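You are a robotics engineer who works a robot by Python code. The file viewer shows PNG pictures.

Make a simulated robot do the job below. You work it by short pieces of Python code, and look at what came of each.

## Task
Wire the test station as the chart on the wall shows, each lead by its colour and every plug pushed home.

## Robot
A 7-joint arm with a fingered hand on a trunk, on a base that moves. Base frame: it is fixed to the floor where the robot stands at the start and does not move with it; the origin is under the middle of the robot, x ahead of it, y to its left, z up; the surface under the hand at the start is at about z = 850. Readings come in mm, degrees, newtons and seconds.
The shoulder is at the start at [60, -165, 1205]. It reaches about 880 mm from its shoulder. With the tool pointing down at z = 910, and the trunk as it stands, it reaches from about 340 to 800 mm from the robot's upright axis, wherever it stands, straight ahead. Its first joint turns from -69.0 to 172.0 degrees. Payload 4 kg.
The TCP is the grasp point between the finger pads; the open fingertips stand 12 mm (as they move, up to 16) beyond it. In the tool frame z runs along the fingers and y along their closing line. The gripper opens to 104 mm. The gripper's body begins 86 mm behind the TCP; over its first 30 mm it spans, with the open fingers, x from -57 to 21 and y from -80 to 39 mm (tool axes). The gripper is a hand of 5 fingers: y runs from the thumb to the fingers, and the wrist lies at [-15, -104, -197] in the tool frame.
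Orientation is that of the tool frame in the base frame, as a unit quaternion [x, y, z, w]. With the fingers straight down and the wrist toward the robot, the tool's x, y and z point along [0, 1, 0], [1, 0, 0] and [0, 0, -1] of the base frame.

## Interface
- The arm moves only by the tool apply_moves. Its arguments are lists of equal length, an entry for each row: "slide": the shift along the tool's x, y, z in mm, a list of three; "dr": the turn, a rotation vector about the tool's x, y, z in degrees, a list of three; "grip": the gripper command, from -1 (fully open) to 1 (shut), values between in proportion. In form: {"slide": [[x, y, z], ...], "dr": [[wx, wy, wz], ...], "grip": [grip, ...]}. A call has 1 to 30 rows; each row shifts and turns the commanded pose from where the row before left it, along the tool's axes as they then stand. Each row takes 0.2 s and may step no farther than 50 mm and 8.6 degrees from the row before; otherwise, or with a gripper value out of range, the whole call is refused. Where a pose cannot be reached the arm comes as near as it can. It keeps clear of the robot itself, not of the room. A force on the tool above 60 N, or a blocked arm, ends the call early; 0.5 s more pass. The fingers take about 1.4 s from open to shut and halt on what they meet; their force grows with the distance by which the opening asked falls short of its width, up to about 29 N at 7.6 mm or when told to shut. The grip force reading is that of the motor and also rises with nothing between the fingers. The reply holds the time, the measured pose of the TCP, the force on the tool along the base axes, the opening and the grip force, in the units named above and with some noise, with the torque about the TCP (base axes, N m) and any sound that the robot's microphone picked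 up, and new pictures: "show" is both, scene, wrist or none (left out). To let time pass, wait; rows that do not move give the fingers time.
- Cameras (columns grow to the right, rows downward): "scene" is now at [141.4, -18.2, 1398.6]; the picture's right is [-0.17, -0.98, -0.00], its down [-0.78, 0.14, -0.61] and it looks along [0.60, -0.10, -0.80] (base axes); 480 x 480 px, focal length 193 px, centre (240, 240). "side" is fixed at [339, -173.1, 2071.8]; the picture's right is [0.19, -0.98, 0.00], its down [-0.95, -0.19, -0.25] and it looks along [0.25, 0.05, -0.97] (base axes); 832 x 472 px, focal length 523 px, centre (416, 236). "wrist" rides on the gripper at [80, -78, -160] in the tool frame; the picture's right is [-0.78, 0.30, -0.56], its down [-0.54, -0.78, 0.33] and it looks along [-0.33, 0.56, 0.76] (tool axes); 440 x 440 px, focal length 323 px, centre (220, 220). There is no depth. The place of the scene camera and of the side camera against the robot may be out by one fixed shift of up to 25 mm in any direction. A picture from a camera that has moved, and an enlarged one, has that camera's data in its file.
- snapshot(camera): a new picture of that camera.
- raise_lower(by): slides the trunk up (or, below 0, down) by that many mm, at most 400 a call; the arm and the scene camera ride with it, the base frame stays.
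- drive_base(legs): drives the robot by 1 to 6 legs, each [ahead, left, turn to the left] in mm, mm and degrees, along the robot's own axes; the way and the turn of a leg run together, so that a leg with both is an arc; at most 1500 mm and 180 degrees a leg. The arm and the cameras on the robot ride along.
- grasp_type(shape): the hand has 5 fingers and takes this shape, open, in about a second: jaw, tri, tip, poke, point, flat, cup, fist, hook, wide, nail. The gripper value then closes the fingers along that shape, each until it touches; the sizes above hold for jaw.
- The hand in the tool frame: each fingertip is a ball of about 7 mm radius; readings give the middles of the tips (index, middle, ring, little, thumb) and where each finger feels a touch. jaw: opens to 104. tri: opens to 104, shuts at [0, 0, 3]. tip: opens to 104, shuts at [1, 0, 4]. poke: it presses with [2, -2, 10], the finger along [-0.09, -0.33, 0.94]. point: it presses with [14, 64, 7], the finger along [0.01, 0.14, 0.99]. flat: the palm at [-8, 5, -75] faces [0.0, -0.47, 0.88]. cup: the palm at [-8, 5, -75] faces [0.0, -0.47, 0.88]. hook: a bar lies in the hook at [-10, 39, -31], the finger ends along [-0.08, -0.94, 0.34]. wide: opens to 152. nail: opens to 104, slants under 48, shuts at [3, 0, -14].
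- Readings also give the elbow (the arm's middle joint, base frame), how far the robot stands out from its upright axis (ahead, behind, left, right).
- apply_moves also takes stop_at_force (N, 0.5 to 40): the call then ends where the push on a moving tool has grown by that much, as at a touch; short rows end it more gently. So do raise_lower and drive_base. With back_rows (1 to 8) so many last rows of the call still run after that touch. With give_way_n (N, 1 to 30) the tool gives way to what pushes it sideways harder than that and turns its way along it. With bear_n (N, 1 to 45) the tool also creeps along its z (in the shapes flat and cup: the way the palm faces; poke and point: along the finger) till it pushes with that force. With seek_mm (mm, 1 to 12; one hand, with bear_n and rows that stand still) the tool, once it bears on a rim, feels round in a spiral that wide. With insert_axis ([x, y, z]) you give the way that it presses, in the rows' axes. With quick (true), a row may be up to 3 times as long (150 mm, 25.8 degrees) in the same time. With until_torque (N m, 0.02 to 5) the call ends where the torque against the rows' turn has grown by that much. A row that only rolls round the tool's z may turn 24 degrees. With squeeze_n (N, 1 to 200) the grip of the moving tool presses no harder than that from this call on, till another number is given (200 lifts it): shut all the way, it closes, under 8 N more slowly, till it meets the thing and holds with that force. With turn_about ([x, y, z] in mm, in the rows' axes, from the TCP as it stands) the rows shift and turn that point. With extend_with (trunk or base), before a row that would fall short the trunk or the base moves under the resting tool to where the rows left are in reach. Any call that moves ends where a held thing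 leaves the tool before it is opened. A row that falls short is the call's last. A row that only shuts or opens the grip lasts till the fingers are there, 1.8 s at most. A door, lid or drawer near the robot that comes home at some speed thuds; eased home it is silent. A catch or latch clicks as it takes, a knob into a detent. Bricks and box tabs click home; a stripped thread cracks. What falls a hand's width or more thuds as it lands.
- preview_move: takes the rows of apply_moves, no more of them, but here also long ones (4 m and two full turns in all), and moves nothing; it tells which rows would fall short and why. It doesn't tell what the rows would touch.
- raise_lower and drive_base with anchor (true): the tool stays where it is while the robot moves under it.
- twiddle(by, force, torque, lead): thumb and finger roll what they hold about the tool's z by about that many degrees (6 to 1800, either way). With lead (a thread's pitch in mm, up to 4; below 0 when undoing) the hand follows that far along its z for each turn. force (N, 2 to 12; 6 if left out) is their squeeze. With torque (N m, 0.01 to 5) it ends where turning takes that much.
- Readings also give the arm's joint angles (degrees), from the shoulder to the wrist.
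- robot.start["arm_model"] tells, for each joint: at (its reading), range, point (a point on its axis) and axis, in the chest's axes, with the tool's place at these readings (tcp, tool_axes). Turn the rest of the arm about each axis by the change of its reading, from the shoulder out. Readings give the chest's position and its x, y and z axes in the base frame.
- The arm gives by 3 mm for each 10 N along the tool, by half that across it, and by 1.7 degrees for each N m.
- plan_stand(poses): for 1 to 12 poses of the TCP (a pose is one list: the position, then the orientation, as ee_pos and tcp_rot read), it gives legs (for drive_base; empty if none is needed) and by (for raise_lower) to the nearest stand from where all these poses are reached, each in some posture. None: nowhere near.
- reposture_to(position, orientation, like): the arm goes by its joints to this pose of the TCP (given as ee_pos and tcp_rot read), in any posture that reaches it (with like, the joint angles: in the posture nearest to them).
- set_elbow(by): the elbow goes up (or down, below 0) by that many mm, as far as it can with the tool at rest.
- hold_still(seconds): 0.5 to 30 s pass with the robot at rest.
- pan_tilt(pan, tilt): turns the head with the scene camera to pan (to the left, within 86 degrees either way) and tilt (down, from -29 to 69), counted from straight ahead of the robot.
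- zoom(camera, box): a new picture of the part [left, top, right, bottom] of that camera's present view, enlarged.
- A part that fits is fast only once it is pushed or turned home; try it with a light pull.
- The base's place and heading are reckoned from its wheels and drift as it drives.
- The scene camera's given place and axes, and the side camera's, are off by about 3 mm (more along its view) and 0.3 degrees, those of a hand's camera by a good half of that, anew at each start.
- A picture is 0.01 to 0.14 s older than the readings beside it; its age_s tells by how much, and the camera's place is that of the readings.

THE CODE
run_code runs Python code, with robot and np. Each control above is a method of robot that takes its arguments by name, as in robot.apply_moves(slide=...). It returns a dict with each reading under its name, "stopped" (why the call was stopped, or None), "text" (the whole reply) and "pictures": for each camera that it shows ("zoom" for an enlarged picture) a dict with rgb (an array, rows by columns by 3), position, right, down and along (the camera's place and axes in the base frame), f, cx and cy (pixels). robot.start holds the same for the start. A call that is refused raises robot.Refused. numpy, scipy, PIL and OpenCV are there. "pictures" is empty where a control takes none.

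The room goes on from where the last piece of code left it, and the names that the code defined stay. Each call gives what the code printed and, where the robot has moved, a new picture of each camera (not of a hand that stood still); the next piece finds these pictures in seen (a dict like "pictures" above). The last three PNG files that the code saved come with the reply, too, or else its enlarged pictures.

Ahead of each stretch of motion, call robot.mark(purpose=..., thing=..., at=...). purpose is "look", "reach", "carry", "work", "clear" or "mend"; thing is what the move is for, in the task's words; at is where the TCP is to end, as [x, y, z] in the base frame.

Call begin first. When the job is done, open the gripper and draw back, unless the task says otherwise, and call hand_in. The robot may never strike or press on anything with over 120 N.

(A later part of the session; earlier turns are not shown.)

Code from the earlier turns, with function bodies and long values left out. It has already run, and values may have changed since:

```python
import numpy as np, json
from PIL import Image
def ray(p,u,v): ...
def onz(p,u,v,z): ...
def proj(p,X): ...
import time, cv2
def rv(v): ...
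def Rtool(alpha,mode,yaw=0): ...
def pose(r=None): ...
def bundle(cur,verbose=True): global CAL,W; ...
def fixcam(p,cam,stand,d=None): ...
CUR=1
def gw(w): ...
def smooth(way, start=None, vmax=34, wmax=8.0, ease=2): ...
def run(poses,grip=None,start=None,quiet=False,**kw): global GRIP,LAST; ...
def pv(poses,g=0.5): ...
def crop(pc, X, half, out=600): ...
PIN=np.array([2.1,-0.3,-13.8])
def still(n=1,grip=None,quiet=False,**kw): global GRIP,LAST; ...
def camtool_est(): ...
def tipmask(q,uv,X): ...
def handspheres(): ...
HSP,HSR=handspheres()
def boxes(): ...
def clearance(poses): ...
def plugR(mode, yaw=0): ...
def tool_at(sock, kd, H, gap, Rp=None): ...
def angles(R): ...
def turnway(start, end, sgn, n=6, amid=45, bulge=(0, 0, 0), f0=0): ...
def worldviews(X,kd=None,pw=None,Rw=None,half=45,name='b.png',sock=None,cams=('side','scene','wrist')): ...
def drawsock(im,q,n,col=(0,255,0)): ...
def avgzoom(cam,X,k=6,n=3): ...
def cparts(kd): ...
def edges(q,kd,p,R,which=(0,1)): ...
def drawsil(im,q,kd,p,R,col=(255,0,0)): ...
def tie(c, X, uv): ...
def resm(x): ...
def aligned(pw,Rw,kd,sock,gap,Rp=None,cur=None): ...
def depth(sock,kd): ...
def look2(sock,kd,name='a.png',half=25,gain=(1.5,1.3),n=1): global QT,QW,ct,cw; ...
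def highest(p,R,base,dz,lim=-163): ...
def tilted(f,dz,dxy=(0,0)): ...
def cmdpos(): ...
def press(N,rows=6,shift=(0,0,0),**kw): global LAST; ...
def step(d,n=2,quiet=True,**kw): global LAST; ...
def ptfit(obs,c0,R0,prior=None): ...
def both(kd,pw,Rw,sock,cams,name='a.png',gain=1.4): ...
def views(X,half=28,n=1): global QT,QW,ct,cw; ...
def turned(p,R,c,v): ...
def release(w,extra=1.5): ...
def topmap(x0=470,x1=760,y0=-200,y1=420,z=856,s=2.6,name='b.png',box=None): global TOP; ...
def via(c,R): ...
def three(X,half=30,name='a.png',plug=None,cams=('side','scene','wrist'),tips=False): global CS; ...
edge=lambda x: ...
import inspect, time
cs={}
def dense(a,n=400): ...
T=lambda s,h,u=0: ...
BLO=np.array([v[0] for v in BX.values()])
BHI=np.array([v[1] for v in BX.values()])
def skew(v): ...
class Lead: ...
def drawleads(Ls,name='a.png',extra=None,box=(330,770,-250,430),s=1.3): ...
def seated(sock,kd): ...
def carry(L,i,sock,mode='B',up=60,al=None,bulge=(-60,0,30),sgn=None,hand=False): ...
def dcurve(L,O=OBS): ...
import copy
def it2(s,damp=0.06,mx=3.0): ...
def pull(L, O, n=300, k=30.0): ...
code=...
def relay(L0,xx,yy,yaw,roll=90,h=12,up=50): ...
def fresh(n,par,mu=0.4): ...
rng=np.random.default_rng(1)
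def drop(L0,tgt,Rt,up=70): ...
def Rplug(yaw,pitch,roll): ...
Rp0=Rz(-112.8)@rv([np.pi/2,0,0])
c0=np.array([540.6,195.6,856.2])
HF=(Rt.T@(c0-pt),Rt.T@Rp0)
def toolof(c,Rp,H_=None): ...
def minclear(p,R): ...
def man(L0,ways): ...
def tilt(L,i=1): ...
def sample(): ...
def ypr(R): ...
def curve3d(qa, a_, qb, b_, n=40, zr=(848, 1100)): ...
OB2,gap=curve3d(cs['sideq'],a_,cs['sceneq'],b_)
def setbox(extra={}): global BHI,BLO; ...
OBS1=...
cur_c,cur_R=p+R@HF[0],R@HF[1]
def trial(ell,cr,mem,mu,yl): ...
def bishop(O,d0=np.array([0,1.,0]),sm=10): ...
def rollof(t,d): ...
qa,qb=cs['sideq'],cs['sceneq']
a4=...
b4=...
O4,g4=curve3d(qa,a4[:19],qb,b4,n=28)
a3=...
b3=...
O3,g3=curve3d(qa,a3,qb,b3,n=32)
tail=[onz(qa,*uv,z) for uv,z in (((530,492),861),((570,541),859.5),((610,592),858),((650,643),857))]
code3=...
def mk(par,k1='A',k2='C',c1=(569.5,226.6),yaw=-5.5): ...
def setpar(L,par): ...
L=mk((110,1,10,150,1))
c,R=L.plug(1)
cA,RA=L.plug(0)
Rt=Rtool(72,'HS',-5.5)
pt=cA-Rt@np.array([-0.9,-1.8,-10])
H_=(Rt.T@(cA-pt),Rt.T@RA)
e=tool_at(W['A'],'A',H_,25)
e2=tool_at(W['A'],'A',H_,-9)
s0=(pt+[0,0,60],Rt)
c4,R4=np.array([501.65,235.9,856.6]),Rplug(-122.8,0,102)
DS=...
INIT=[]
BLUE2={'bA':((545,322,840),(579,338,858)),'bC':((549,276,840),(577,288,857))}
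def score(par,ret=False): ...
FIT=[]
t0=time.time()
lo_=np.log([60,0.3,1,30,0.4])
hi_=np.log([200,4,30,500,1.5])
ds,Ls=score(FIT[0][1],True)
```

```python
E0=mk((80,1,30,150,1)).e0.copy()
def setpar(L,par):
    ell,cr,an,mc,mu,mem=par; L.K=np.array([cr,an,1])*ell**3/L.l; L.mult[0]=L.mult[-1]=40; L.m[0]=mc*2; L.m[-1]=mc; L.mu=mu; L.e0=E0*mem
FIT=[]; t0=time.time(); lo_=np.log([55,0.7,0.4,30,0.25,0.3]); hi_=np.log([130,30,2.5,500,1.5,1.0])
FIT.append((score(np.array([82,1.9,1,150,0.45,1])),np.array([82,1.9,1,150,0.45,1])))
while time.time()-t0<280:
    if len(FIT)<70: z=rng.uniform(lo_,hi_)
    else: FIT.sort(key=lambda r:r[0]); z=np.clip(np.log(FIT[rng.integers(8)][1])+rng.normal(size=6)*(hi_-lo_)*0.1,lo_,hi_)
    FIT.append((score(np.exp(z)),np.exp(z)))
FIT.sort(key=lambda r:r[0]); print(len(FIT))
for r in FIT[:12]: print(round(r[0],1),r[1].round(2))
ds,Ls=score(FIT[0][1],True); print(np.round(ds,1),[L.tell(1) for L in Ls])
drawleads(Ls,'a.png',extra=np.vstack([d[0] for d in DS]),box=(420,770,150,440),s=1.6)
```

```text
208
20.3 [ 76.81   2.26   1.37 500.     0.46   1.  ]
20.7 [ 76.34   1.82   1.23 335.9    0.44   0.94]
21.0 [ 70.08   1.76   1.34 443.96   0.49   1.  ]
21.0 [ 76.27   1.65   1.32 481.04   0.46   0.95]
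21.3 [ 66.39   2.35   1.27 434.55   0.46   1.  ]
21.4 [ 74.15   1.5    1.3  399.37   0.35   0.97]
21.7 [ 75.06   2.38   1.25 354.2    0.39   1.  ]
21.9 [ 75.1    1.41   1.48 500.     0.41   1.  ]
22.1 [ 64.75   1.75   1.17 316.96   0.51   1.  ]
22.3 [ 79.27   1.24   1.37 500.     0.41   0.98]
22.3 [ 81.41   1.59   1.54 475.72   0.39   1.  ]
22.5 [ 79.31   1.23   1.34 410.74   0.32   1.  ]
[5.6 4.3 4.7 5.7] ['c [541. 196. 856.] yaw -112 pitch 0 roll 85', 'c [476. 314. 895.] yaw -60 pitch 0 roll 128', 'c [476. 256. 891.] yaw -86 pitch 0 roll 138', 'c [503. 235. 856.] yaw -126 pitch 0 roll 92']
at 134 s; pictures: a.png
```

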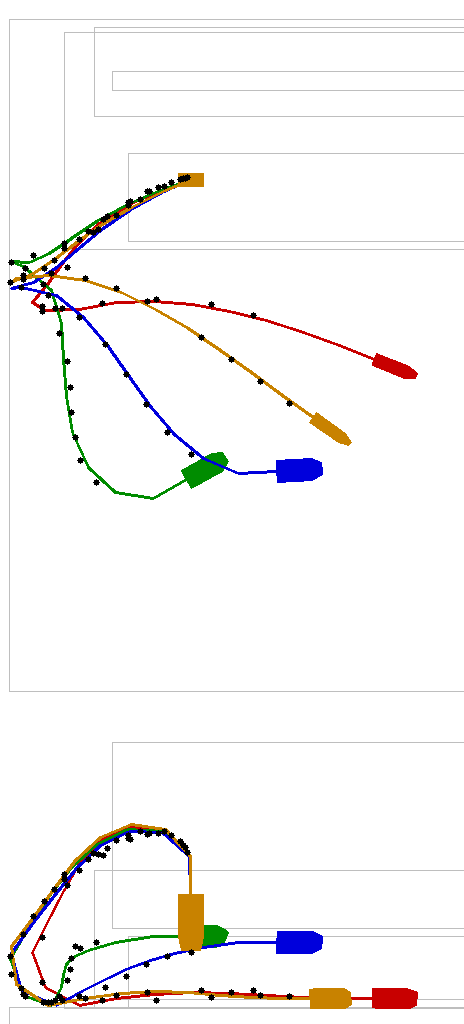

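```python
import multiprocessing as mp
ENS=[(76,2.2,1.35,300,0.46,1),(75,1.5,1.3,130,0.45,1),(82,1.9,1.0,150,0.5,1)]
HSO=HSP.copy(); HSO[:6,1]+=5; HSO[9:14,1]-=5   # a little open
def grasps(c,R,kd,arels=(45,60,72,80),devs=(-20,-10,0,10,20),lim=0.0):
    out=[]
    for dv in devs:
        Rd=R@rv([np.radians(dv),0,0])
        for f in (1,-1):
            for sy in (1,-1):
                for a in arels:
                    z=np.cos(np.radians(a))*Rd[:,0]-f*np.sin(np.radians(a))*Rd[:,2]; y=sy*Rd[:,1]; Rt=np.c_[np.cross(y,z),y,z]
                    wr=Rt@np.array([-15,-104,-197.])
                    if wr[0]>20: continue
                    pin=c+f*Rd[:,2]*(3.6 if c[2]<858 or abs(c[2]-899)<2 else 1); p=pin-Rt@PIN; C=HSO@Rt.T+p
                    d=(np.linalg.norm(np.maximum(0,np.maximum(BLO[None]-C[:,None],C[:,None]-BHI[None])),axis=2)-HSR[:,None]).min()
                    if d>lim-1.0: out.append((round(d,1),dv,f,sy,a,p,Rt))
    return out
base=[]
for par in ENS:
    L=copy.deepcopy(INIT[3]); setpar(L,par); pull(L,DS[3][0],20,100.); L.ext=None; L.relax(60); base.append(L)
def sample2(rng):
    while True:
        def pt_():
            t=np.array([rng.uniform(430,680),rng.uniform(120,370),0]); t[2]=(895 if t[0]>600 else 850)+rng.uniform(12,100); return t
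        a=(pt_(),Rplug(rng.uniform(-170,-20),rng.uniform(-50,30),rng.uniform(60,160)))
        b=(pt_(),Rplug(rng.uniform(-170,-20),rng.uniform(-30,10),rng.uniform(70,135))); b[0][2]=(895 if b[0][0]>600 else 850)+rng.uniform(8,50)
        if minclear(*toolof(*a))>8 and minclear(*toolof(*b))>2:
            return [(c4+[0,0,35 if a[0][0]<600 else 70],R4),a,b]
def job(seed):
    rng=np.random.default_rng(seed); w=sample2(rng); r_=[]
    for L0 in base:
        L=man(L0,w); g=grasps(*L.plug(1),'C'); r_.append((L.plug(1),len(g),L.P.copy()))
        if not g: break
    return seed,w,r_
def pmap(fn,args,tmax=270):
    out=[]; t0=time.time(); ctx=mp.get_context('fork'); qs=ctx.Queue()
    def wk(k):
        for a in args[k::2]:
            if time.time()-t0>tmax: break
            try: qs.put(fn(a))
            except Exception as e: pass
        qs.put(None)
    ps=[ctx.Process(target=wk,args=(k,)) for k in range(2)]; [p.start() for p in ps]; n=0
    while n<2:
        r=qs.get()
        if r is None: n+=1
        else: out.append(r)
    [p.join() for p in ps]; return out
RES=pmap(job,list(range(2000)),240); print(len(RES))
for seed,w,r_ in RES:
    if len(r_)>=3 or (len(r_)==2 and r_[1][1]>0): print(seed,[(q[0].round().astype(int).tolist(),ypr(q[1]).astype(int).tolist()) for q in w[1:]],'->',[(q[0][0].round().astype(int).tolist(),ypr(q[0][1]).astype(int).tolist(),q[1]) for q in r_])
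print(sum(r_[0][1]>0 for _,_,r_ in RES))
```

```text
445
23 [([544, 195, 896], [-89, 5, 122]), ([616, 125, 904], [-89, 4, 131])] -> [([622, 127, 903], [-84, 10, 59], 16), ([620, 128, 904], [-85, 18, 75], 7), ([611, 132, 856], [-86, 0, -155], 0)]
32 [([617, 322, 970], [-40, -40, 153]), ([498, 275, 900], [-92, 8, 92])] -> [([485, 267, 855], [-136, 1, 158], 1), ([482, 270, 856], [-143, 3, 153], 1), ([484, 263, 857], [-142, 4, 122], 0)]
57 [([601, 237, 981], [-119, -18, 76]), ([537, 302, 898], [-119, -22, 101])] -> [([540, 281, 858], [-177, -20, 14], 7), ([521, 255, 855], [-161, 2, 12], 2), ([531, 292, 858], [-150, -22, 176], 5)]
191 [([593, 205, 931], [-76, -1, 129]), ([617, 146, 920], [-26, 1, 132])] -> [([626, 140, 902], [-82, 5, 47], 19), ([623, 140, 905], [-81, 21, 56], 15), ([615, 149, 893], [-82, 24, 178], 0)]
382 [([559, 289, 941], [-81, -16, 124]), ([548, 261, 870], [-137, -29, 89])] -> [([544, 261, 855], [-140, -1, 165], 2), ([546, 258, 855], [-137, -1, 161], 2), ([546, 259, 856], [-137, -3, 154], 3)]
72
at 134 s; pictures: none, as the robot has not moved
```

```python
BLUE3=dict(BLUE2,b1=((350,328,840),(546,332,853.6)),b2=((350,280,840),(550,284,853.6)))
def wayof(v): return [(c4+[0,0,30],R4),(np.array(v[:3]),Rplug(*v[3:6])),(np.array(v[6:9]),Rplug(*v[9:12]))]
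def job2(v):
    w=wayof(v); setbox(); P=smooth([toolof(*q) for q in w],start=toolof(c4,R4),vmax=25); cl=min(minclear(*q) for q in P[2:-1]); ce=minclear(*P[-1])
    pen=max(0,10-cl)*3*(cl<ce)+max(0,3-ce)*5
    if pen>40: return 200+pen,v,None
    setbox(BLUE3); r_=[man(L0,w) for L0 in base]; setbox()
    J=np.mean([tilt(L)+0.7*max(0,L.plug(1)[0][1]-245)+0.7*max(0,L.plug(1)[0][0]-555)+0.5*abs(ypr(L.plug(1)[1])[1]) for L in r_])+0.4*max(tilt(L) for L in r_)+pen+0.3*max(0,v[8]-875)
    return J,v,[L.tell(1) for L in r_]
mu_=np.array([550,295,935,-80,-16,125,540,250,870,-130,-20,92.]); sd=np.array([30,25,25,20,18,18,20,15,8,15,12,12.])
ALL=[]
for gen in range(3):
    V=[mu_+sd*rng.normal(size=12) for i in range(70)]; R_=pmap(job2,V,90); ALL+=R_; ALL.sort(key=lambda r:r[0]); E_=np.array([r[1] for r in ALL[:10]]); mu_=E_.mean(0); sd=0.5*sd+0.6*E_.std(0); print(gen,len(R_),[round(r[0]) for r in ALL[:10]])
for r in ALL[:6]: print(round(r[0]),r[1].round(),r[2])
print(mu_.round(),sd.round())
```

```text
0 70 [47, 62, 74, 74, 77, 77, 86, 91, 96, 97]
1 70 [25, 43, 45, 47, 51, 53, 60, 62, 64, 67]
2 70 [25, 31, 41, 43, 43, 45, 47, 50, 51, 52]
25 [ 543.  304.  951.  -77.  -20.  144.  558.  257.  865. -130.  -33.   86.] ['c [549. 256. 855.] yaw -130 pitch -7 roll 176', 'c [550. 255. 855.] yaw -130 pitch -6 roll 176', 'c [552. 254. 856.] yaw -130 pitch -7 roll 164']
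31 [ 584.  335.  962.  -81.  -65.  130.  553.  252.  870. -126.  -18.   98.] ['c [551. 257. 857.] yaw -128 pitch -20 roll 178', 'c [553. 257. 858.] yaw -127 pitch -22 roll 177', 'c [553. 254. 856.] yaw -130 pitch -7 roll 161']
41 [ 548.  292.  901.  -89.  -15.  119.  548.  282.  874. -114.  -14.  103.] ['c [539. 283. 855.] yaw -132 pitch -8 roll 178', 'c [543. 278. 857.] yaw -140 pitch -17 roll -180', 'c [545. 278. 858.] yaw -141 pitch -18 roll 168']
43 [ 547.  307.  993.  -61.    1.  122.  537.  275.  871. -119.  -14.   79.] ['c [532. 275. 855.] yaw -144 pitch -10 roll 178', 'c [532. 272. 856.] yaw -147 pitch -8 roll 171', 'c [534. 271. 856.] yaw -146 pitch -6 roll 159']
43 [ 523.  274.  956.  -78.  -32.  136.  557.  266.  866. -116.  -19.   78.] ['c [555. 267. 858.] yaw -137 pitch -23 roll 176', 'c [556. 265. 859.] yaw -134 pitch -26 roll 171', 'c [549. 258. 857.] yaw -135 pitch -8 roll 157']
45 [ 553.  301.  954.  -59.  -28.  125.  549.  276.  867. -124.  -11.   89.] ['c [547. 278. 858.] yaw -143 pitch -24 roll 178', 'c [550. 275. 859.] yaw -139 pitch -26 roll 178', 'c [551. 276. 859.] yaw -144 pitch -24 roll 165']
[ 554.  288.  945.  -79.  -25.  138.  549.  267.  870. -126.  -16.   89.] [31. 30. 32. 18. 20. 18. 10. 12.  8. 12. 10. 11.]
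at 134 s; pictures: none, as the robot has not moved
```

```python
mu_=np.array([550,310,952,-78,-30,140,550,256,867,-126,-24,94.]); sd=np.array([22,18,18,14,18,12,10,8,5,10,9,9.])
for gen in range(3):
    V=[mu_+sd*rng.normal(size=12) for i in range(70)]; R_=pmap(job2,V,90); ALL+=R_; ALL.sort(key=lambda r:r[0]); E_=np.array([r[1] for r in ALL[:10]]); mu_=E_.mean(0); sd=0.5*sd+0.5*E_.std(0); print(gen,len(R_),[round(r[0]) for r in ALL[:10]],np.median([r[0] for r in R_]))
p,R=pose()
for r in ALL[:8]+[job2(mu_)]:
    P=smooth([via(c4+[0,0,25],Rtool(78,'TD',-120))]+[toolof(*q) for q in wayof(r[1])[1:]],vmax=25)
    print(round(r[0]),r[1].round().astype(int).tolist(),r[2],pv(P)[:110],{k:v[0] for k,v in clearance(P[5:]).items()})
```

```text
0 70 [25, 28, 30, 31, 32, 38, 40, 41, 41, 42] 91.83679146896782
1 63 [25, 27, 28, 30, 31, 31, 31, 32, 33, 33] 56.1747375196659
2 64 [22, 23, 25, 27, 28, 30, 30, 30, 31, 31] 52.432980220336965
22 [509, 314, 929, -71, -19, 138, 554, 259, 866, -128, -22, 95] ['c [547. 259. 855.] yaw -132 pitch -9 roll 177', 'c [548. 257. 855.] yaw -131 pitch -7 roll 178', 'c [549. 257. 856.] yaw -131 pitch -10 roll 171'] every row is in reach {'table': 8.6, 'left': 12.8, 'charger': 24.8}
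23 [535, 311, 955, -76, -10, 124, 565, 251, 881, -113, -23, 88] ['c [561. 248. 854.] yaw -122 pitch -2 roll 176', 'c [564. 246. 855.] yaw -120 pitch -4 roll 174', 'c [566. 246. 856.] yaw -120 pitch -8 roll 167'] every row is in reach {'table': 16.2, 'left': 13.8, 'charger': 7.5}
25 [543, 304, 951, -77, -20, 144, 558, 257, 865, -130, -33, 86] ['c [549. 256. 855.] yaw -130 pitch -7 roll 176', 'c [550. 255. 855.] yaw -130 pitch -6 roll 176', 'c [552. 254. 856.] yaw -130 pitch -7 roll 164'] every row is in reach {'table': 8.2, 'left': 15.4, 'charger': 20.5}
27 [554, 317, 972, -78, -20, 121, 556, 254, 869, -119, -18, 88] ['c [552. 258. 857.] yaw -128 pitch -20 roll 177', 'c [551. 254. 855.] yaw -129 pitch -6 roll 176', 'c [553. 253. 856.] yaw -130 pitch -6 roll 163'] every row is in reach {'table': 12.6, 'left': 9.5, 'charger': 14.3}
28 [555, 308, 947, -81, -24, 147, 552, 253, 868, -132, -14, 88] ['c [548. 257. 855.] yaw -133 pitch -7 roll 175', 'c [549. 256. 855.] yaw -132 pitch -6 roll 172', 'c [550. 256. 856.] yaw -132 pitch -6 roll 162'] every row is in reach {'table': 11.6, 'left': 13.1, 'charger': 23.3}
30 [550, 341, 953, -66, -44, 124, 554, 256, 871, -119, -18, 93] ['c [551. 259. 858.] yaw -131 pitch -22 roll 177', 'c [554. 258. 858.] yaw -130 pitch -24 roll 175', 'c [552. 254. 856.] yaw -129 pitch -8 roll 167'] every row is in reach {'table': 13.9, 'left': 4.9, 'charger': 19.3}
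30 [583, 321, 945, -72, -24, 129, 558, 255, 871, -128, -29, 100] ['c [552. 253. 855.] yaw -130 pitch -6 roll 173', 'c [555. 251. 855.] yaw -129 pitch -6 roll 170', 'c [555. 251. 856.] yaw -129 pitch -5 roll 158'] every row is in reach {'table': 10.3, 'left': 9.8, 'charger': 21.4}
30 [538, 302, 954, -55, -41, 123, 554, 260, 875, -126, -25, 91] ['c [548. 256. 855.] yaw -133 pitch -6 roll 171', 'c [553. 258. 859.] yaw -131 pitch -23 roll 170', 'c [553. 254. 856.] yaw -130 pitch -9 roll 166'] every row is in reach {'table': 14.4, 'left': 5.9, 'charger': 23.7}
27 [550, 317, 955, -74, -30, 132, 555, 256, 870, -125, -22, 92] ['c [552. 259. 858.] yaw -130 pitch -22 roll 177', 'c [551. 254. 855.] yaw -129 pitch -7 roll 177', 'c [552. 254. 856.] yaw -130 pitch -7 roll 164'] every row is in reach {'table': 13.3, 'left': 9.0, 'charger': 20.8}
at 134 s; pictures: scene, wrist, side
```

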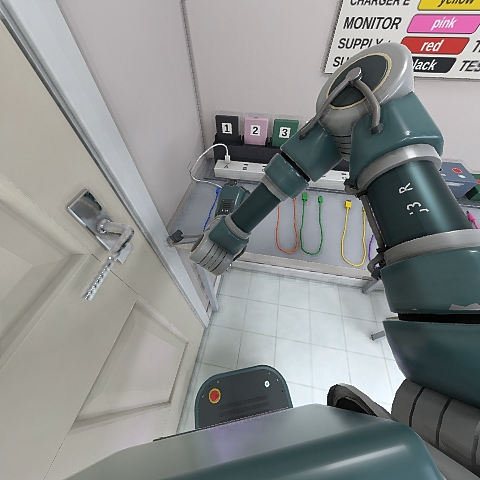

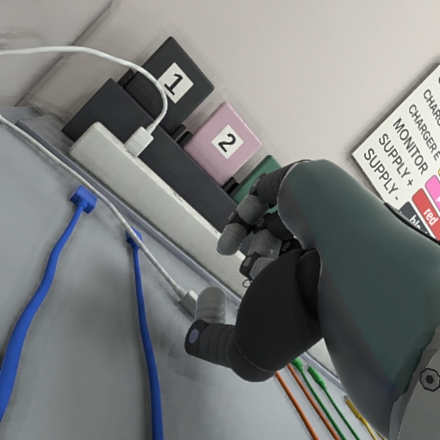

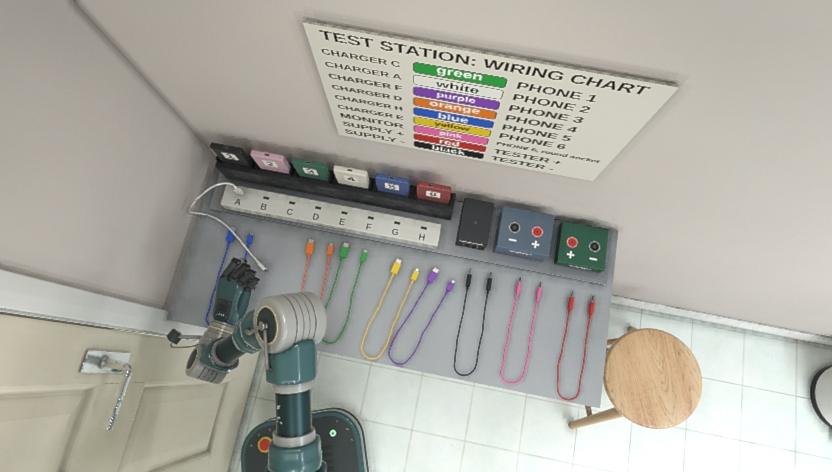

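```python
v=np.array([548,315,952,-74,-26,134,555,256,868,-126,-22,93.]); setbox(BLUE3); Ls=[]
for L0 in base[:3]:
    L=copy.deepcopy(L0); w=wayof(v); L.move(1,w[:2],res=4); L.relax(40); Ls.append(copy.deepcopy(L)); L.move(1,w[2:],res=4); L.relax(30); del L.hold[1]; L.relax(200); Ls.append(L); print(L.tell(1))
setbox(); drawleads(Ls,'b.png',box=(420,770,150,440),s=1.6)
u4=R4[:,0]; Rt=Rtool(78,'TD',-122); pin=np.array([501.65,235.9,857.8])+u4*1.0+np.cross([0,0,1],u4)*-0.3
p,R=pose()
P=smooth([via([488,246,888],Rtool(78,'TD',-104)@rv([np.radians(0),0,0])) if 0 else toolof(np.array([488,246,886.]),Rplug(-104,0,112)),via(pin+[0,0,14],Rt)],vmax=14,wmax=6)
print(pv(P),clearance(P))
robot.mark(purpose='mend',thing='white lead, small plug',at=via(pin,Rt)[0].tolist())
run(P); still(1)
three(c4,half=30,name='a.png',tips=True,plug=('C',c4,R4))
```

```text
c [552. 260. 858.] yaw -131 pitch -22 roll 177
c [550. 255. 855.] yaw -130 pitch -7 roll 177
c [551. 255. 856.] yaw -130 pitch -8 roll 168
every row is in reach {'table': (6.3, 0, [2, -39, -18]), 'left': (12.1, 7, [86, -88, -174])}
t 136.7 p [499.7, 229.5, 859.5] F [0.9, 0.2, -1.2] T [-0.02, -0.01, 0.04] w 21.3 ff 0.0 q [105, 21, -113, 92, -103, 100, -64] el [384, 3, 1150]
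   > joints allow a turn about the tool's z of: [80.0, -90.0]
   tips [2.3, 18.2, -13.1] [2.6, -18.9, -15.5]
   err [ 1.2  -1.39  0.76] [-0.16 -0.02 -0.01]
t 137.0 p [499.5, 229.5, 859.6] F [0.0, -0.9, -0.8] T [0.0, -0.02, 0.04] w 21.3 ff 0.0 q [105, 21, -113, 92, -104, 100, -64] el [384, 3, 1150]
   > mean force: [-0.16, -0.46, -0.16]
   > joints allow a turn about the tool's z of: [80.0, -90.0]
   tips [2.3, 18.2, -13.1] [2.6, -18.9, -15.5]
at 137 s; pictures: scene, wrist, side, b.png, a.png
```

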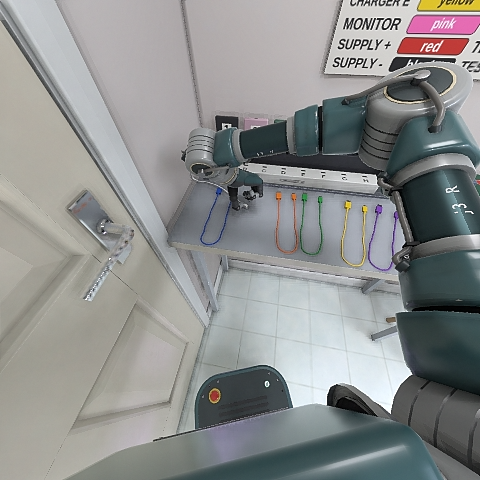

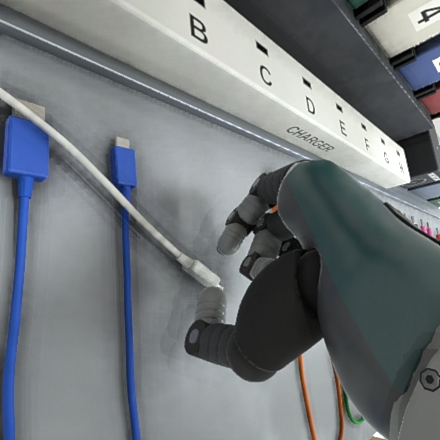

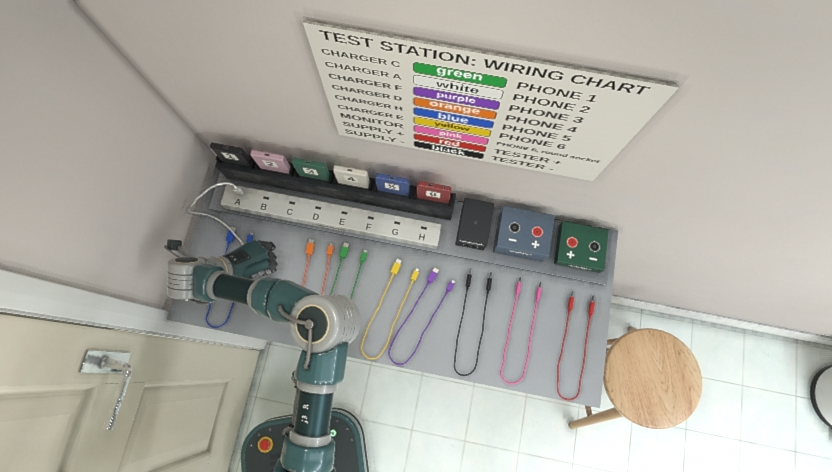

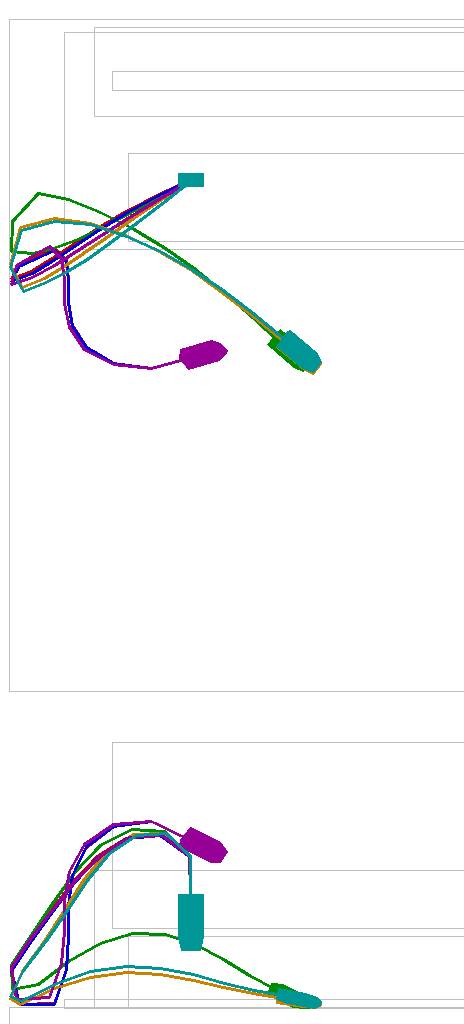

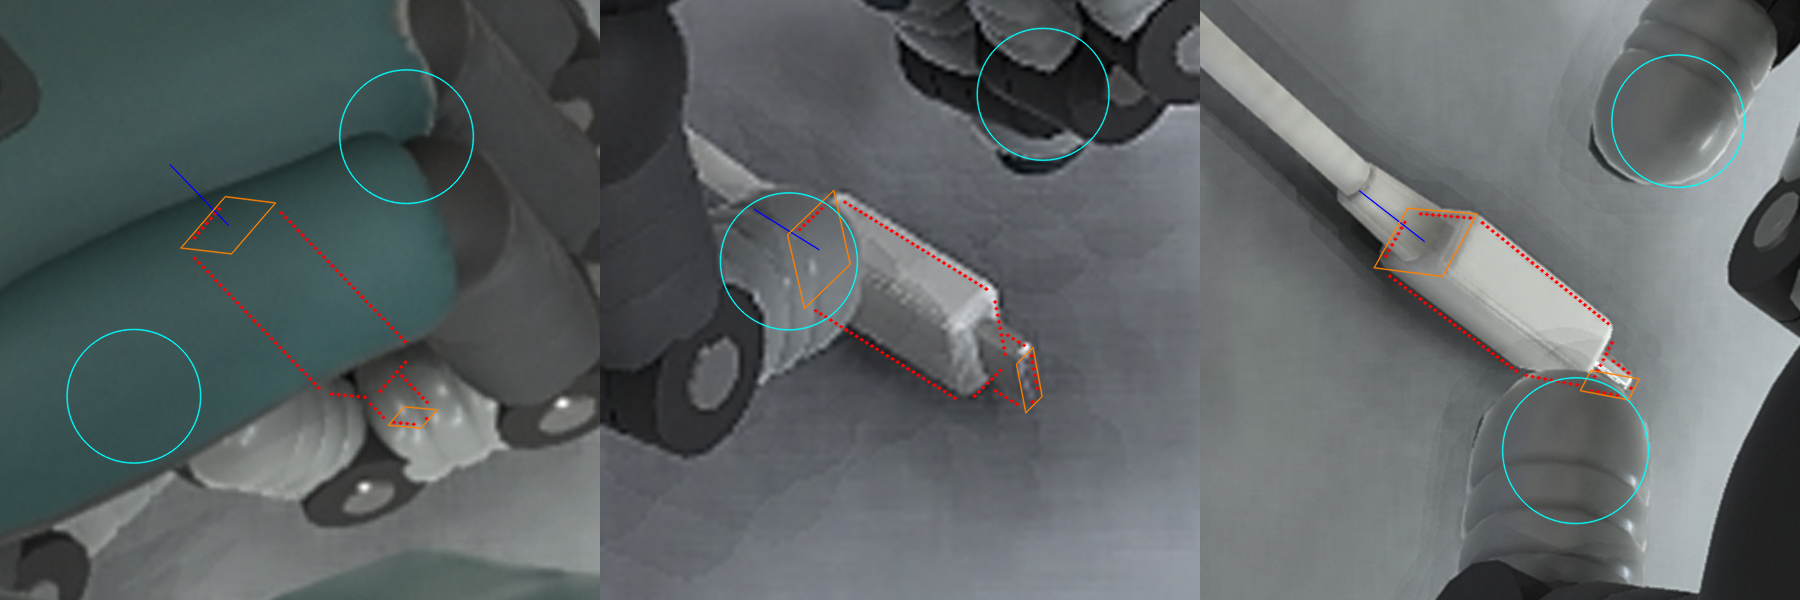

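```python
p,R=pose(); g1=via(np.array([501.65,235.9,857.8])+u4*0.0,Rt)
run([(p+(g1[0]-p)*f,Rt) for f in (0.3,0.65,0.9,1)],stop_at_force=2.5)
still(1,grip=1,squeeze_n=6)
p,R=pose()
w=wayof(v)
P=smooth([(p+[0,0,12],R),toolof(np.array([512,255,893.]),Rplug(-108,-4,104)),toolof(*w[1])],vmax=16,wmax=6)
print(pv(P,1),clearance(P[3:]))
robot.mark(purpose='mend',thing='white lead, small plug',at=P[-1][0].tolist())
run(P); still(1)
def leadview(X=(560,330,900.),half=150,name='b.png',Ls=()):
    X=np.array(X,float); out=[]
    for cam,k in (('side',3.5*150/half),('scene',3*150/half)):
        c=fixcam(avgzoom(cam,X,min(k,6),1),cam,CUR); cs[cam]=c; q=crop(c,X,half,900); cs[cam+'q']=q; im=q['rgb'].copy()
        for L in Ls:
            for u in proj(q,L.P[1:]): cv2.circle(im,tuple(map(int,u)),3,(255,0,0),-1)
        out.append(im)
    Image.fromarray(np.hstack(out)).save(name)
leadview(Ls=[Ls[2]])
```

```text
t 138.3 p [499.1, 232.6, 845.7] F [0.4, 0.4, 1.9] T [-0.02, -0.02, 0.0] w 21.8 ff 0.0 q [103, 20, -114, 92, -104, 99, -63] el [389, 4, 1142]
   > touch: [[5.6, 14.3, -6.6], -, -, -, -]
   > joints allow a turn about the tool's z of: [90.0, -90.0]
   tips [2.6, 18.5, -14.6] [2.6, -18.9, -15.5]
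   err [-0.2   1.03  0.96] [-0.21 -0.17  0.  ]
t 140.0 p [498.9, 232.6, 845.4] F [-0.3, -0.9, 2.5] T [0.0, -0.03, -0.01] w 4.1 ff 5.7 q [103, 20, -114, 92, -104, 99, -63] el [389, 4, 1142]
   > mean force: [0.47, -0.51, 2.44]
   > touch: [[4.2, 5.4, -10.2], -, -, -, [2.4, -4.4, -14.2]]
   > joints allow a turn about the tool's z of: [90.0, -90.0]
   tips [3.9, 6.7, -13.6] [2.8, -11.3, -16.1]
every row is in reach {'left': (10.0, 1, [86, -88, -174])}
t 143.3 p [556.3, 317.6, 941.5] F [0.5, 0.2, 0.4] T [-0.02, -0.01, -0.02] w 3.3 ff 2.4 q [110, 25, -124, 112, -162, 83, -44] el [382, -26, 1170]
   > touch: [[3.7, 0.7, -14.8], -, -, -, [1.6, -5.2, -14.8]]
   > joints allow a turn about the tool's z of: [310.0, -10.0]
   tips [3.9, 6.7, -13.6] [1.7, -11.7, -14.7]
   err [ 0.15  0.15 -1.34] [0.27 0.26 0.06]
t 143.5 p [556.2, 317.6, 941.4] F [-0.3, -1.1, -0.3] T [0.02, 0.01, 0.03] w 3.3 ff 3.1 q [110, 25, -124, 112, -162, 83, -44] el [382, -26, 1170]
   > mean force: [0.88, 0.41, -0.01]
   > touch: [[4.7, 1.6, -14.5], -, -, -, [2.3, -4.6, -14.5]]
   > joints allow a turn about the tool's z of: [310.0, -10.0]
   tips [3.9, 6.7, -13.6] [1.7, -11.7, -14.7]
at 144 s; pictures: scene, wrist, side, b.png
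```

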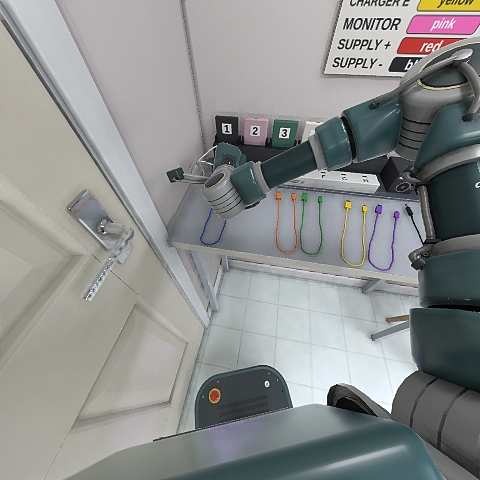

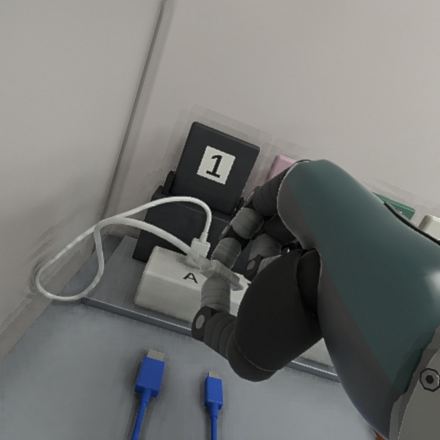

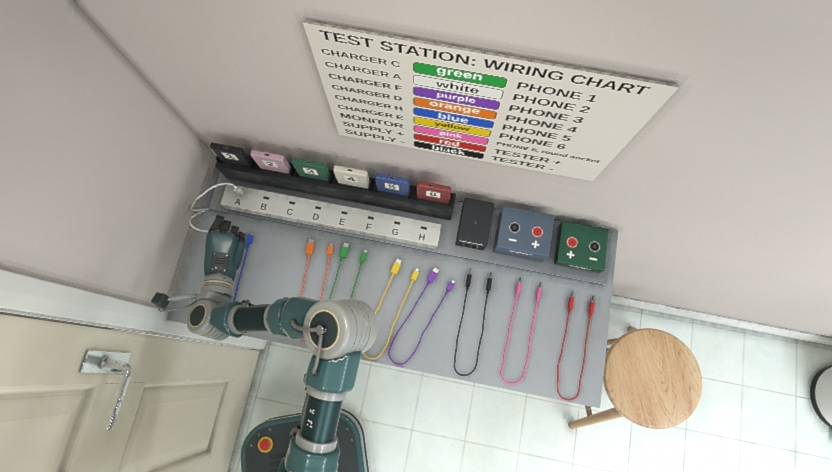

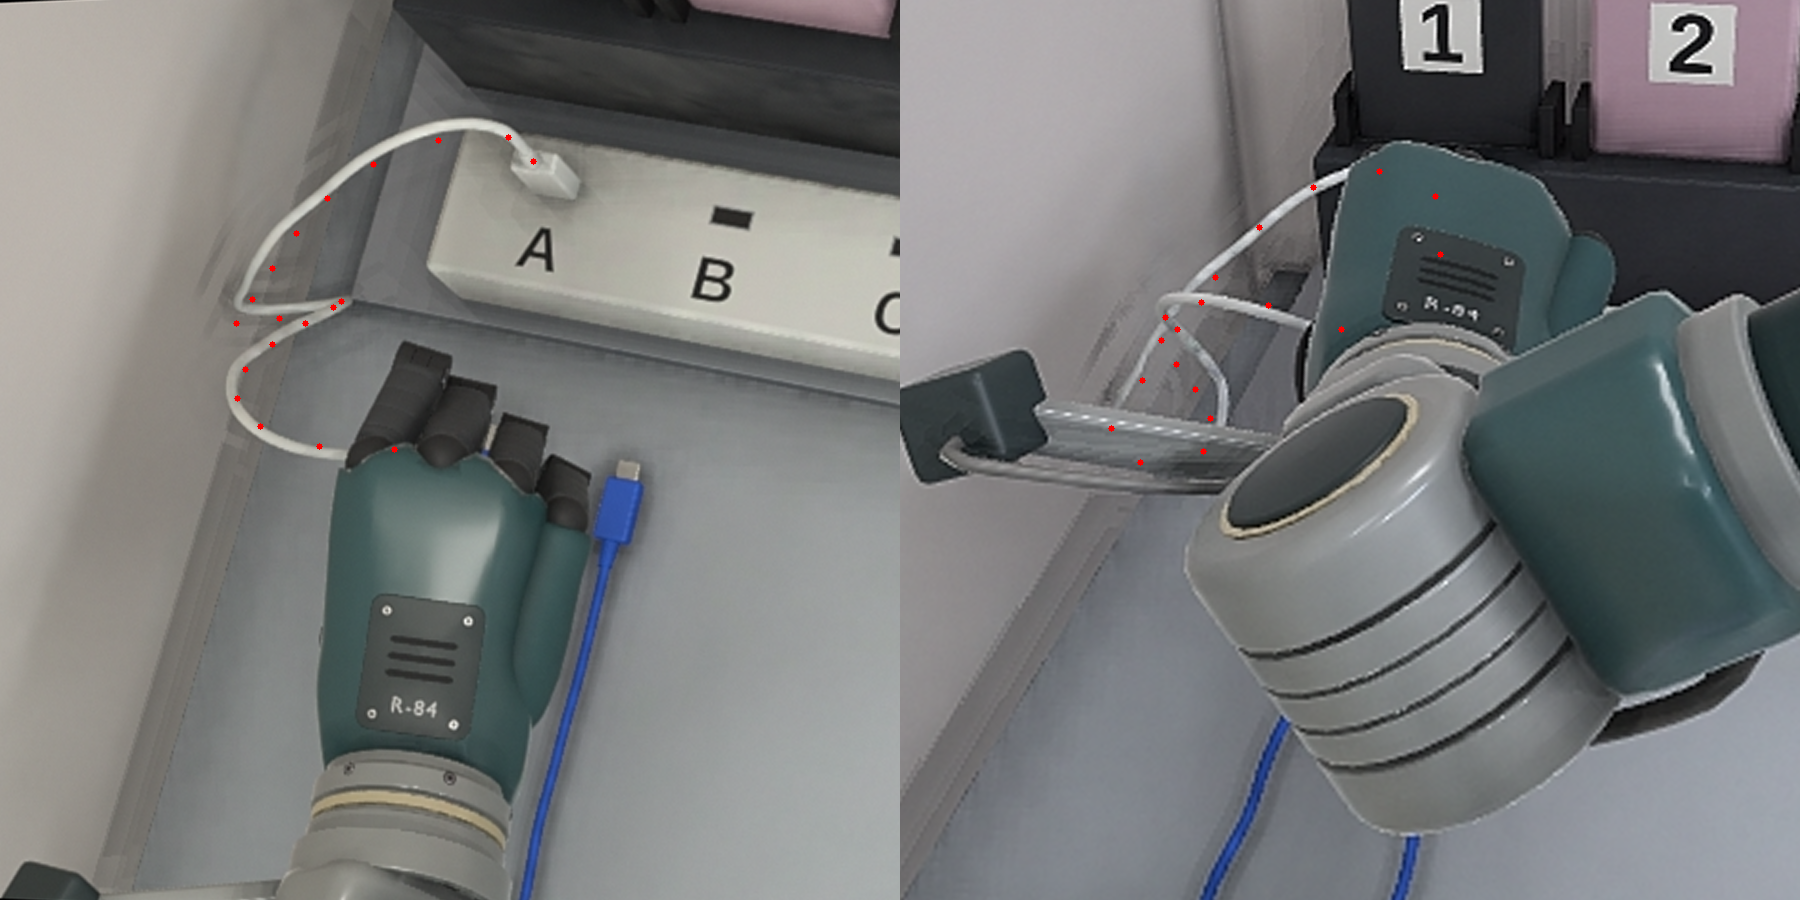

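```python
setbox(BLUE3); Lh=[]
for i in (0,2,4):
    L=copy.deepcopy(Ls[i]); L.move(1,w[2:],res=3); L.relax(40); Lh.append(L); c,R=L.plug(1); print('twist torque',(-L.Mo[-1]@R[:,0]/L.K[0]/L.l*200*57.3).round())
setbox()
P=smooth([toolof(*w[2])],vmax=14,wmax=5); print(pv(P,1),clearance(P))
robot.mark(purpose='mend',thing='white lead, small plug',at=P[-1][0].tolist())
run(P); still(1)
leadview(Ls=Lh[1:2])
```

```text
twist torque 31.0
twist torque 45.0
twist torque 47.0
every row is in reach {'table': (11.4, 12, [3, -14, -14]), 'charger': (21.9, 12, [3, 44, -38])}
t 146.5 p [554.9, 254.9, 856.1] F [-0.2, 0.1, 0.2] T [0.03, -0.06, 0.0] w 3.3 ff 3.0 q [102, 25, -112, 94, -118, 90, -48] el [389, -19, 1133]
   > touch: [[4.4, 1.3, -14.1], -, -, -, [1.8, -4.9, -14.5]]
   > joints allow a turn about the tool's z of: [250.0, -90.0]
   tips [3.9, 6.7, -13.6] [1.7, -11.7, -14.7]
   err [-1.37 -1.16  0.53] [-0.06 -0.19 -0.15]
t 146.8 p [554.9, 254.8, 856.1] F [0.6, -0.4, 0.1] T [0.01, -0.01, -0.02] w 3.3 ff 3.3 q [102, 25, -112, 94, -118, 90, -48] el [389, -19, 1133]
   > mean force: [-0.02, 0.39, -0.46]
   > touch: [[4.0, 0.5, -14.7], -, -, -, [2.5, -5.5, -14.6]]
   > joints allow a turn about the tool's z of: [250.0, -90.0]
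   tips [3.9, 6.7, -13.6] [1.7, -11.7, -14.7]
at 147 s; pictures: scene, wrist, side, b.png
```

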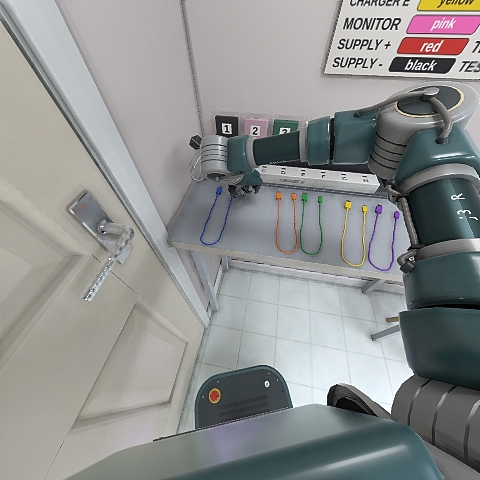

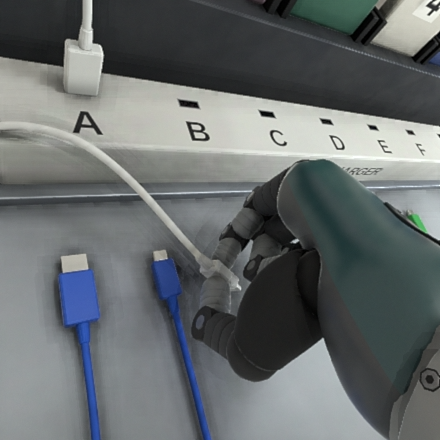

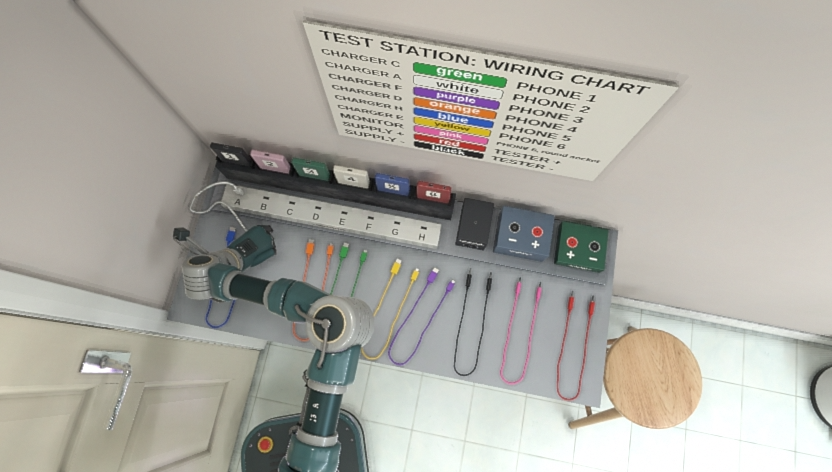

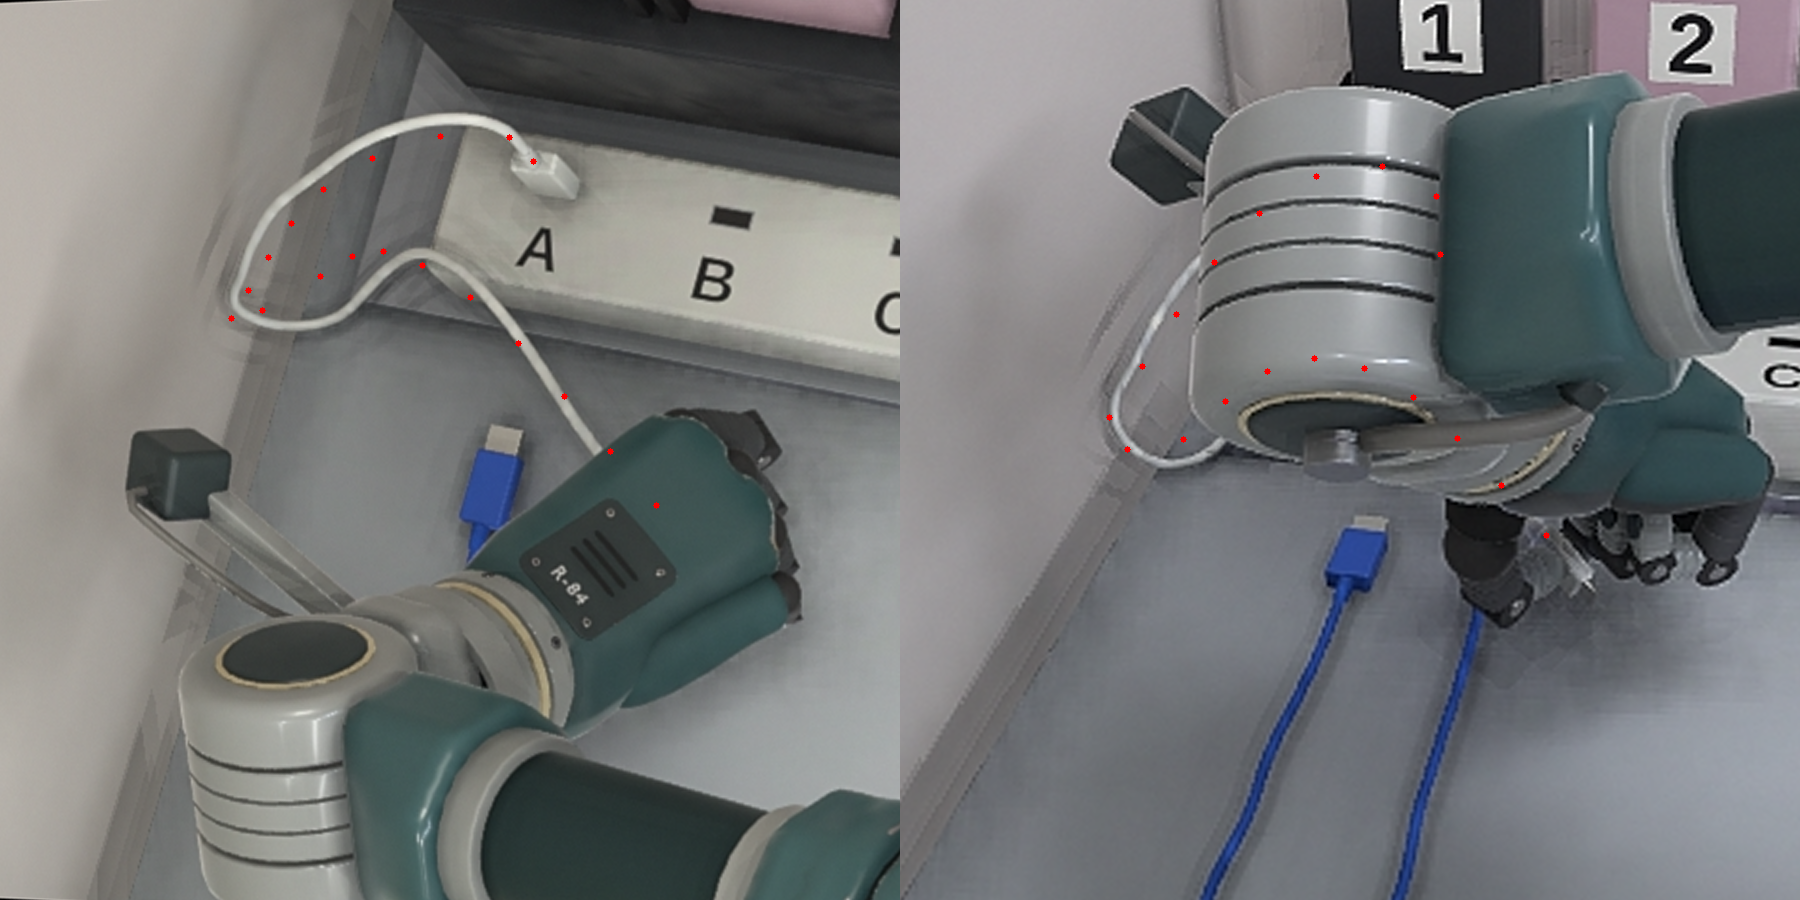

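```python
def pullrays(L,obs,n=80,k=100.):
    O0=np.array([ray(q,*uv)[0] for q,uv in obs]); D=np.array([ray(q,*uv)[1] for q,uv in obs])
    for i in range(n):
        idx=np.nonzero((L.bd>0)&(L.bd<=L.N))[0]; V=L.X[idx][None]-O0[:,None]; t=(V*D[:,None]).sum(2); d=np.linalg.norm(V-t[...,None]*D[:,None],axis=2); j=d.argmin(1)
        L.ext=(idx[j],O0+t[np.arange(len(j)),j][:,None]*D,k*min(1,(i+1)/20)); L.it()
    L.ext=None; return d.min(1)
qa,qb=cs['sideq'],cs['sceneq']
ob=[(qa,uv) for uv in [(465,119),(400,129),(345,153),(290,195),(255,235),(240,280),(245,313),(290,326),(340,315),(370,285),(400,258),(425,254),(470,278),(510,325),(550,382),(595,447)]]+[(qb,(u-900,v_)) for u,v_ in [(1195,267),(1155,322),(1125,380),(1113,420),(1135,455),(1175,464),(1215,448)]]
p,R=pose(); Lr=[]; setbox(BLUE3)
for L0 in Lh:
    L=copy.deepcopy(L0); L.hold[1]=(p+R@HF[0],R@HF[1]); d=pullrays(L,ob); print(d.round(0)); Pp=L.P.copy(); L.relax(60); print(' drift',np.linalg.norm(L.P-Pp,axis=1).max().round(1),L.P[8:16].round().astype(int).tolist()); Lr.append(copy.deepcopy(L)); del L.hold[1]; L.relax(250); print(L.tell(1))
setbox()
```

```text
[5. 2. 1. 1. 2. 2. 3. 5. 2. 1. 0. 2. 4. 3. 4. 6. 2. 1. 0. 5. 1. 4. 3.]
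 drift 12.3 [[603, 421, 901], [597, 433, 882], [605, 431, 859], [620, 413, 853], [625, 396, 869], [627, 378, 885], [623, 357, 896], [614, 336, 900]]
c [550. 259. 857.] yaw -128 pitch -20 roll 178
[5. 2. 1. 1. 2. 2. 2. 3. 5. 2. 3. 3. 6. 3. 3. 6. 1. 1. 2. 3. 3. 4. 3.]
 drift 9.4 [[602, 420, 902], [594, 433, 884], [601, 433, 861], [617, 418, 852], [624, 400, 866], [625, 382, 881], [621, 361, 892], [612, 339, 895]]
c [550. 254. 856.] yaw -131 pitch -5 roll 168
[5. 2. 1. 2. 2. 1. 3. 1. 4. 3. 3. 3. 6. 3. 3. 6. 1. 2. 3. 2. 4. 3. 4.]
 drift 9.9 [[599, 420, 904], [590, 433, 886], [597, 433, 863], [614, 419, 852], [622, 401, 865], [625, 382, 879], [621, 361, 890], [612, 339, 893]]
c [551. 255. 856.] yaw -132 pitch -6 roll 160
at 147 s; pictures: none, as the robot has not moved
```

```python
p,R=pose()
still(1,grip=gw(22)); still(1)
three(p+R@PIN+[0,0,-8],half=40,name='a.png',tips=True)
```

```text
t 148.3 p [554.9, 254.9, 856.3] F [-0.2, 0.9, 0.1] T [-0.01, 0.0, 0.0] w 22.4 ff 0.1 q [102, 25, -112, 94, -118, 90, -48] el [389, -19, 1133]
   > mean force: [0.26, -0.06, 0.03]
   > joints allow a turn about the tool's z of: [250.0, -90.0]
   tips [2.6, 19.5, -14.0] [2.8, -18.6, -14.1]
t 148.9 p [554.9, 254.9, 856.3] F [0.3, -0.2, -0.4] T [-0.04, 0.0, -0.02] w 22.4 ff 0.0 q [102, 25, -112, 94, -118, 90, -48] el [389, -19, 1133]
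   > mean force: [0.24, -0.17, 0.14]
   > joints allow a turn about the tool's z of: [250.0, -90.0]
   tips [2.6, 19.5, -14.0] [2.8, -18.6, -14.1]
at 149 s; pictures: scene, wrist, side, a.png
```

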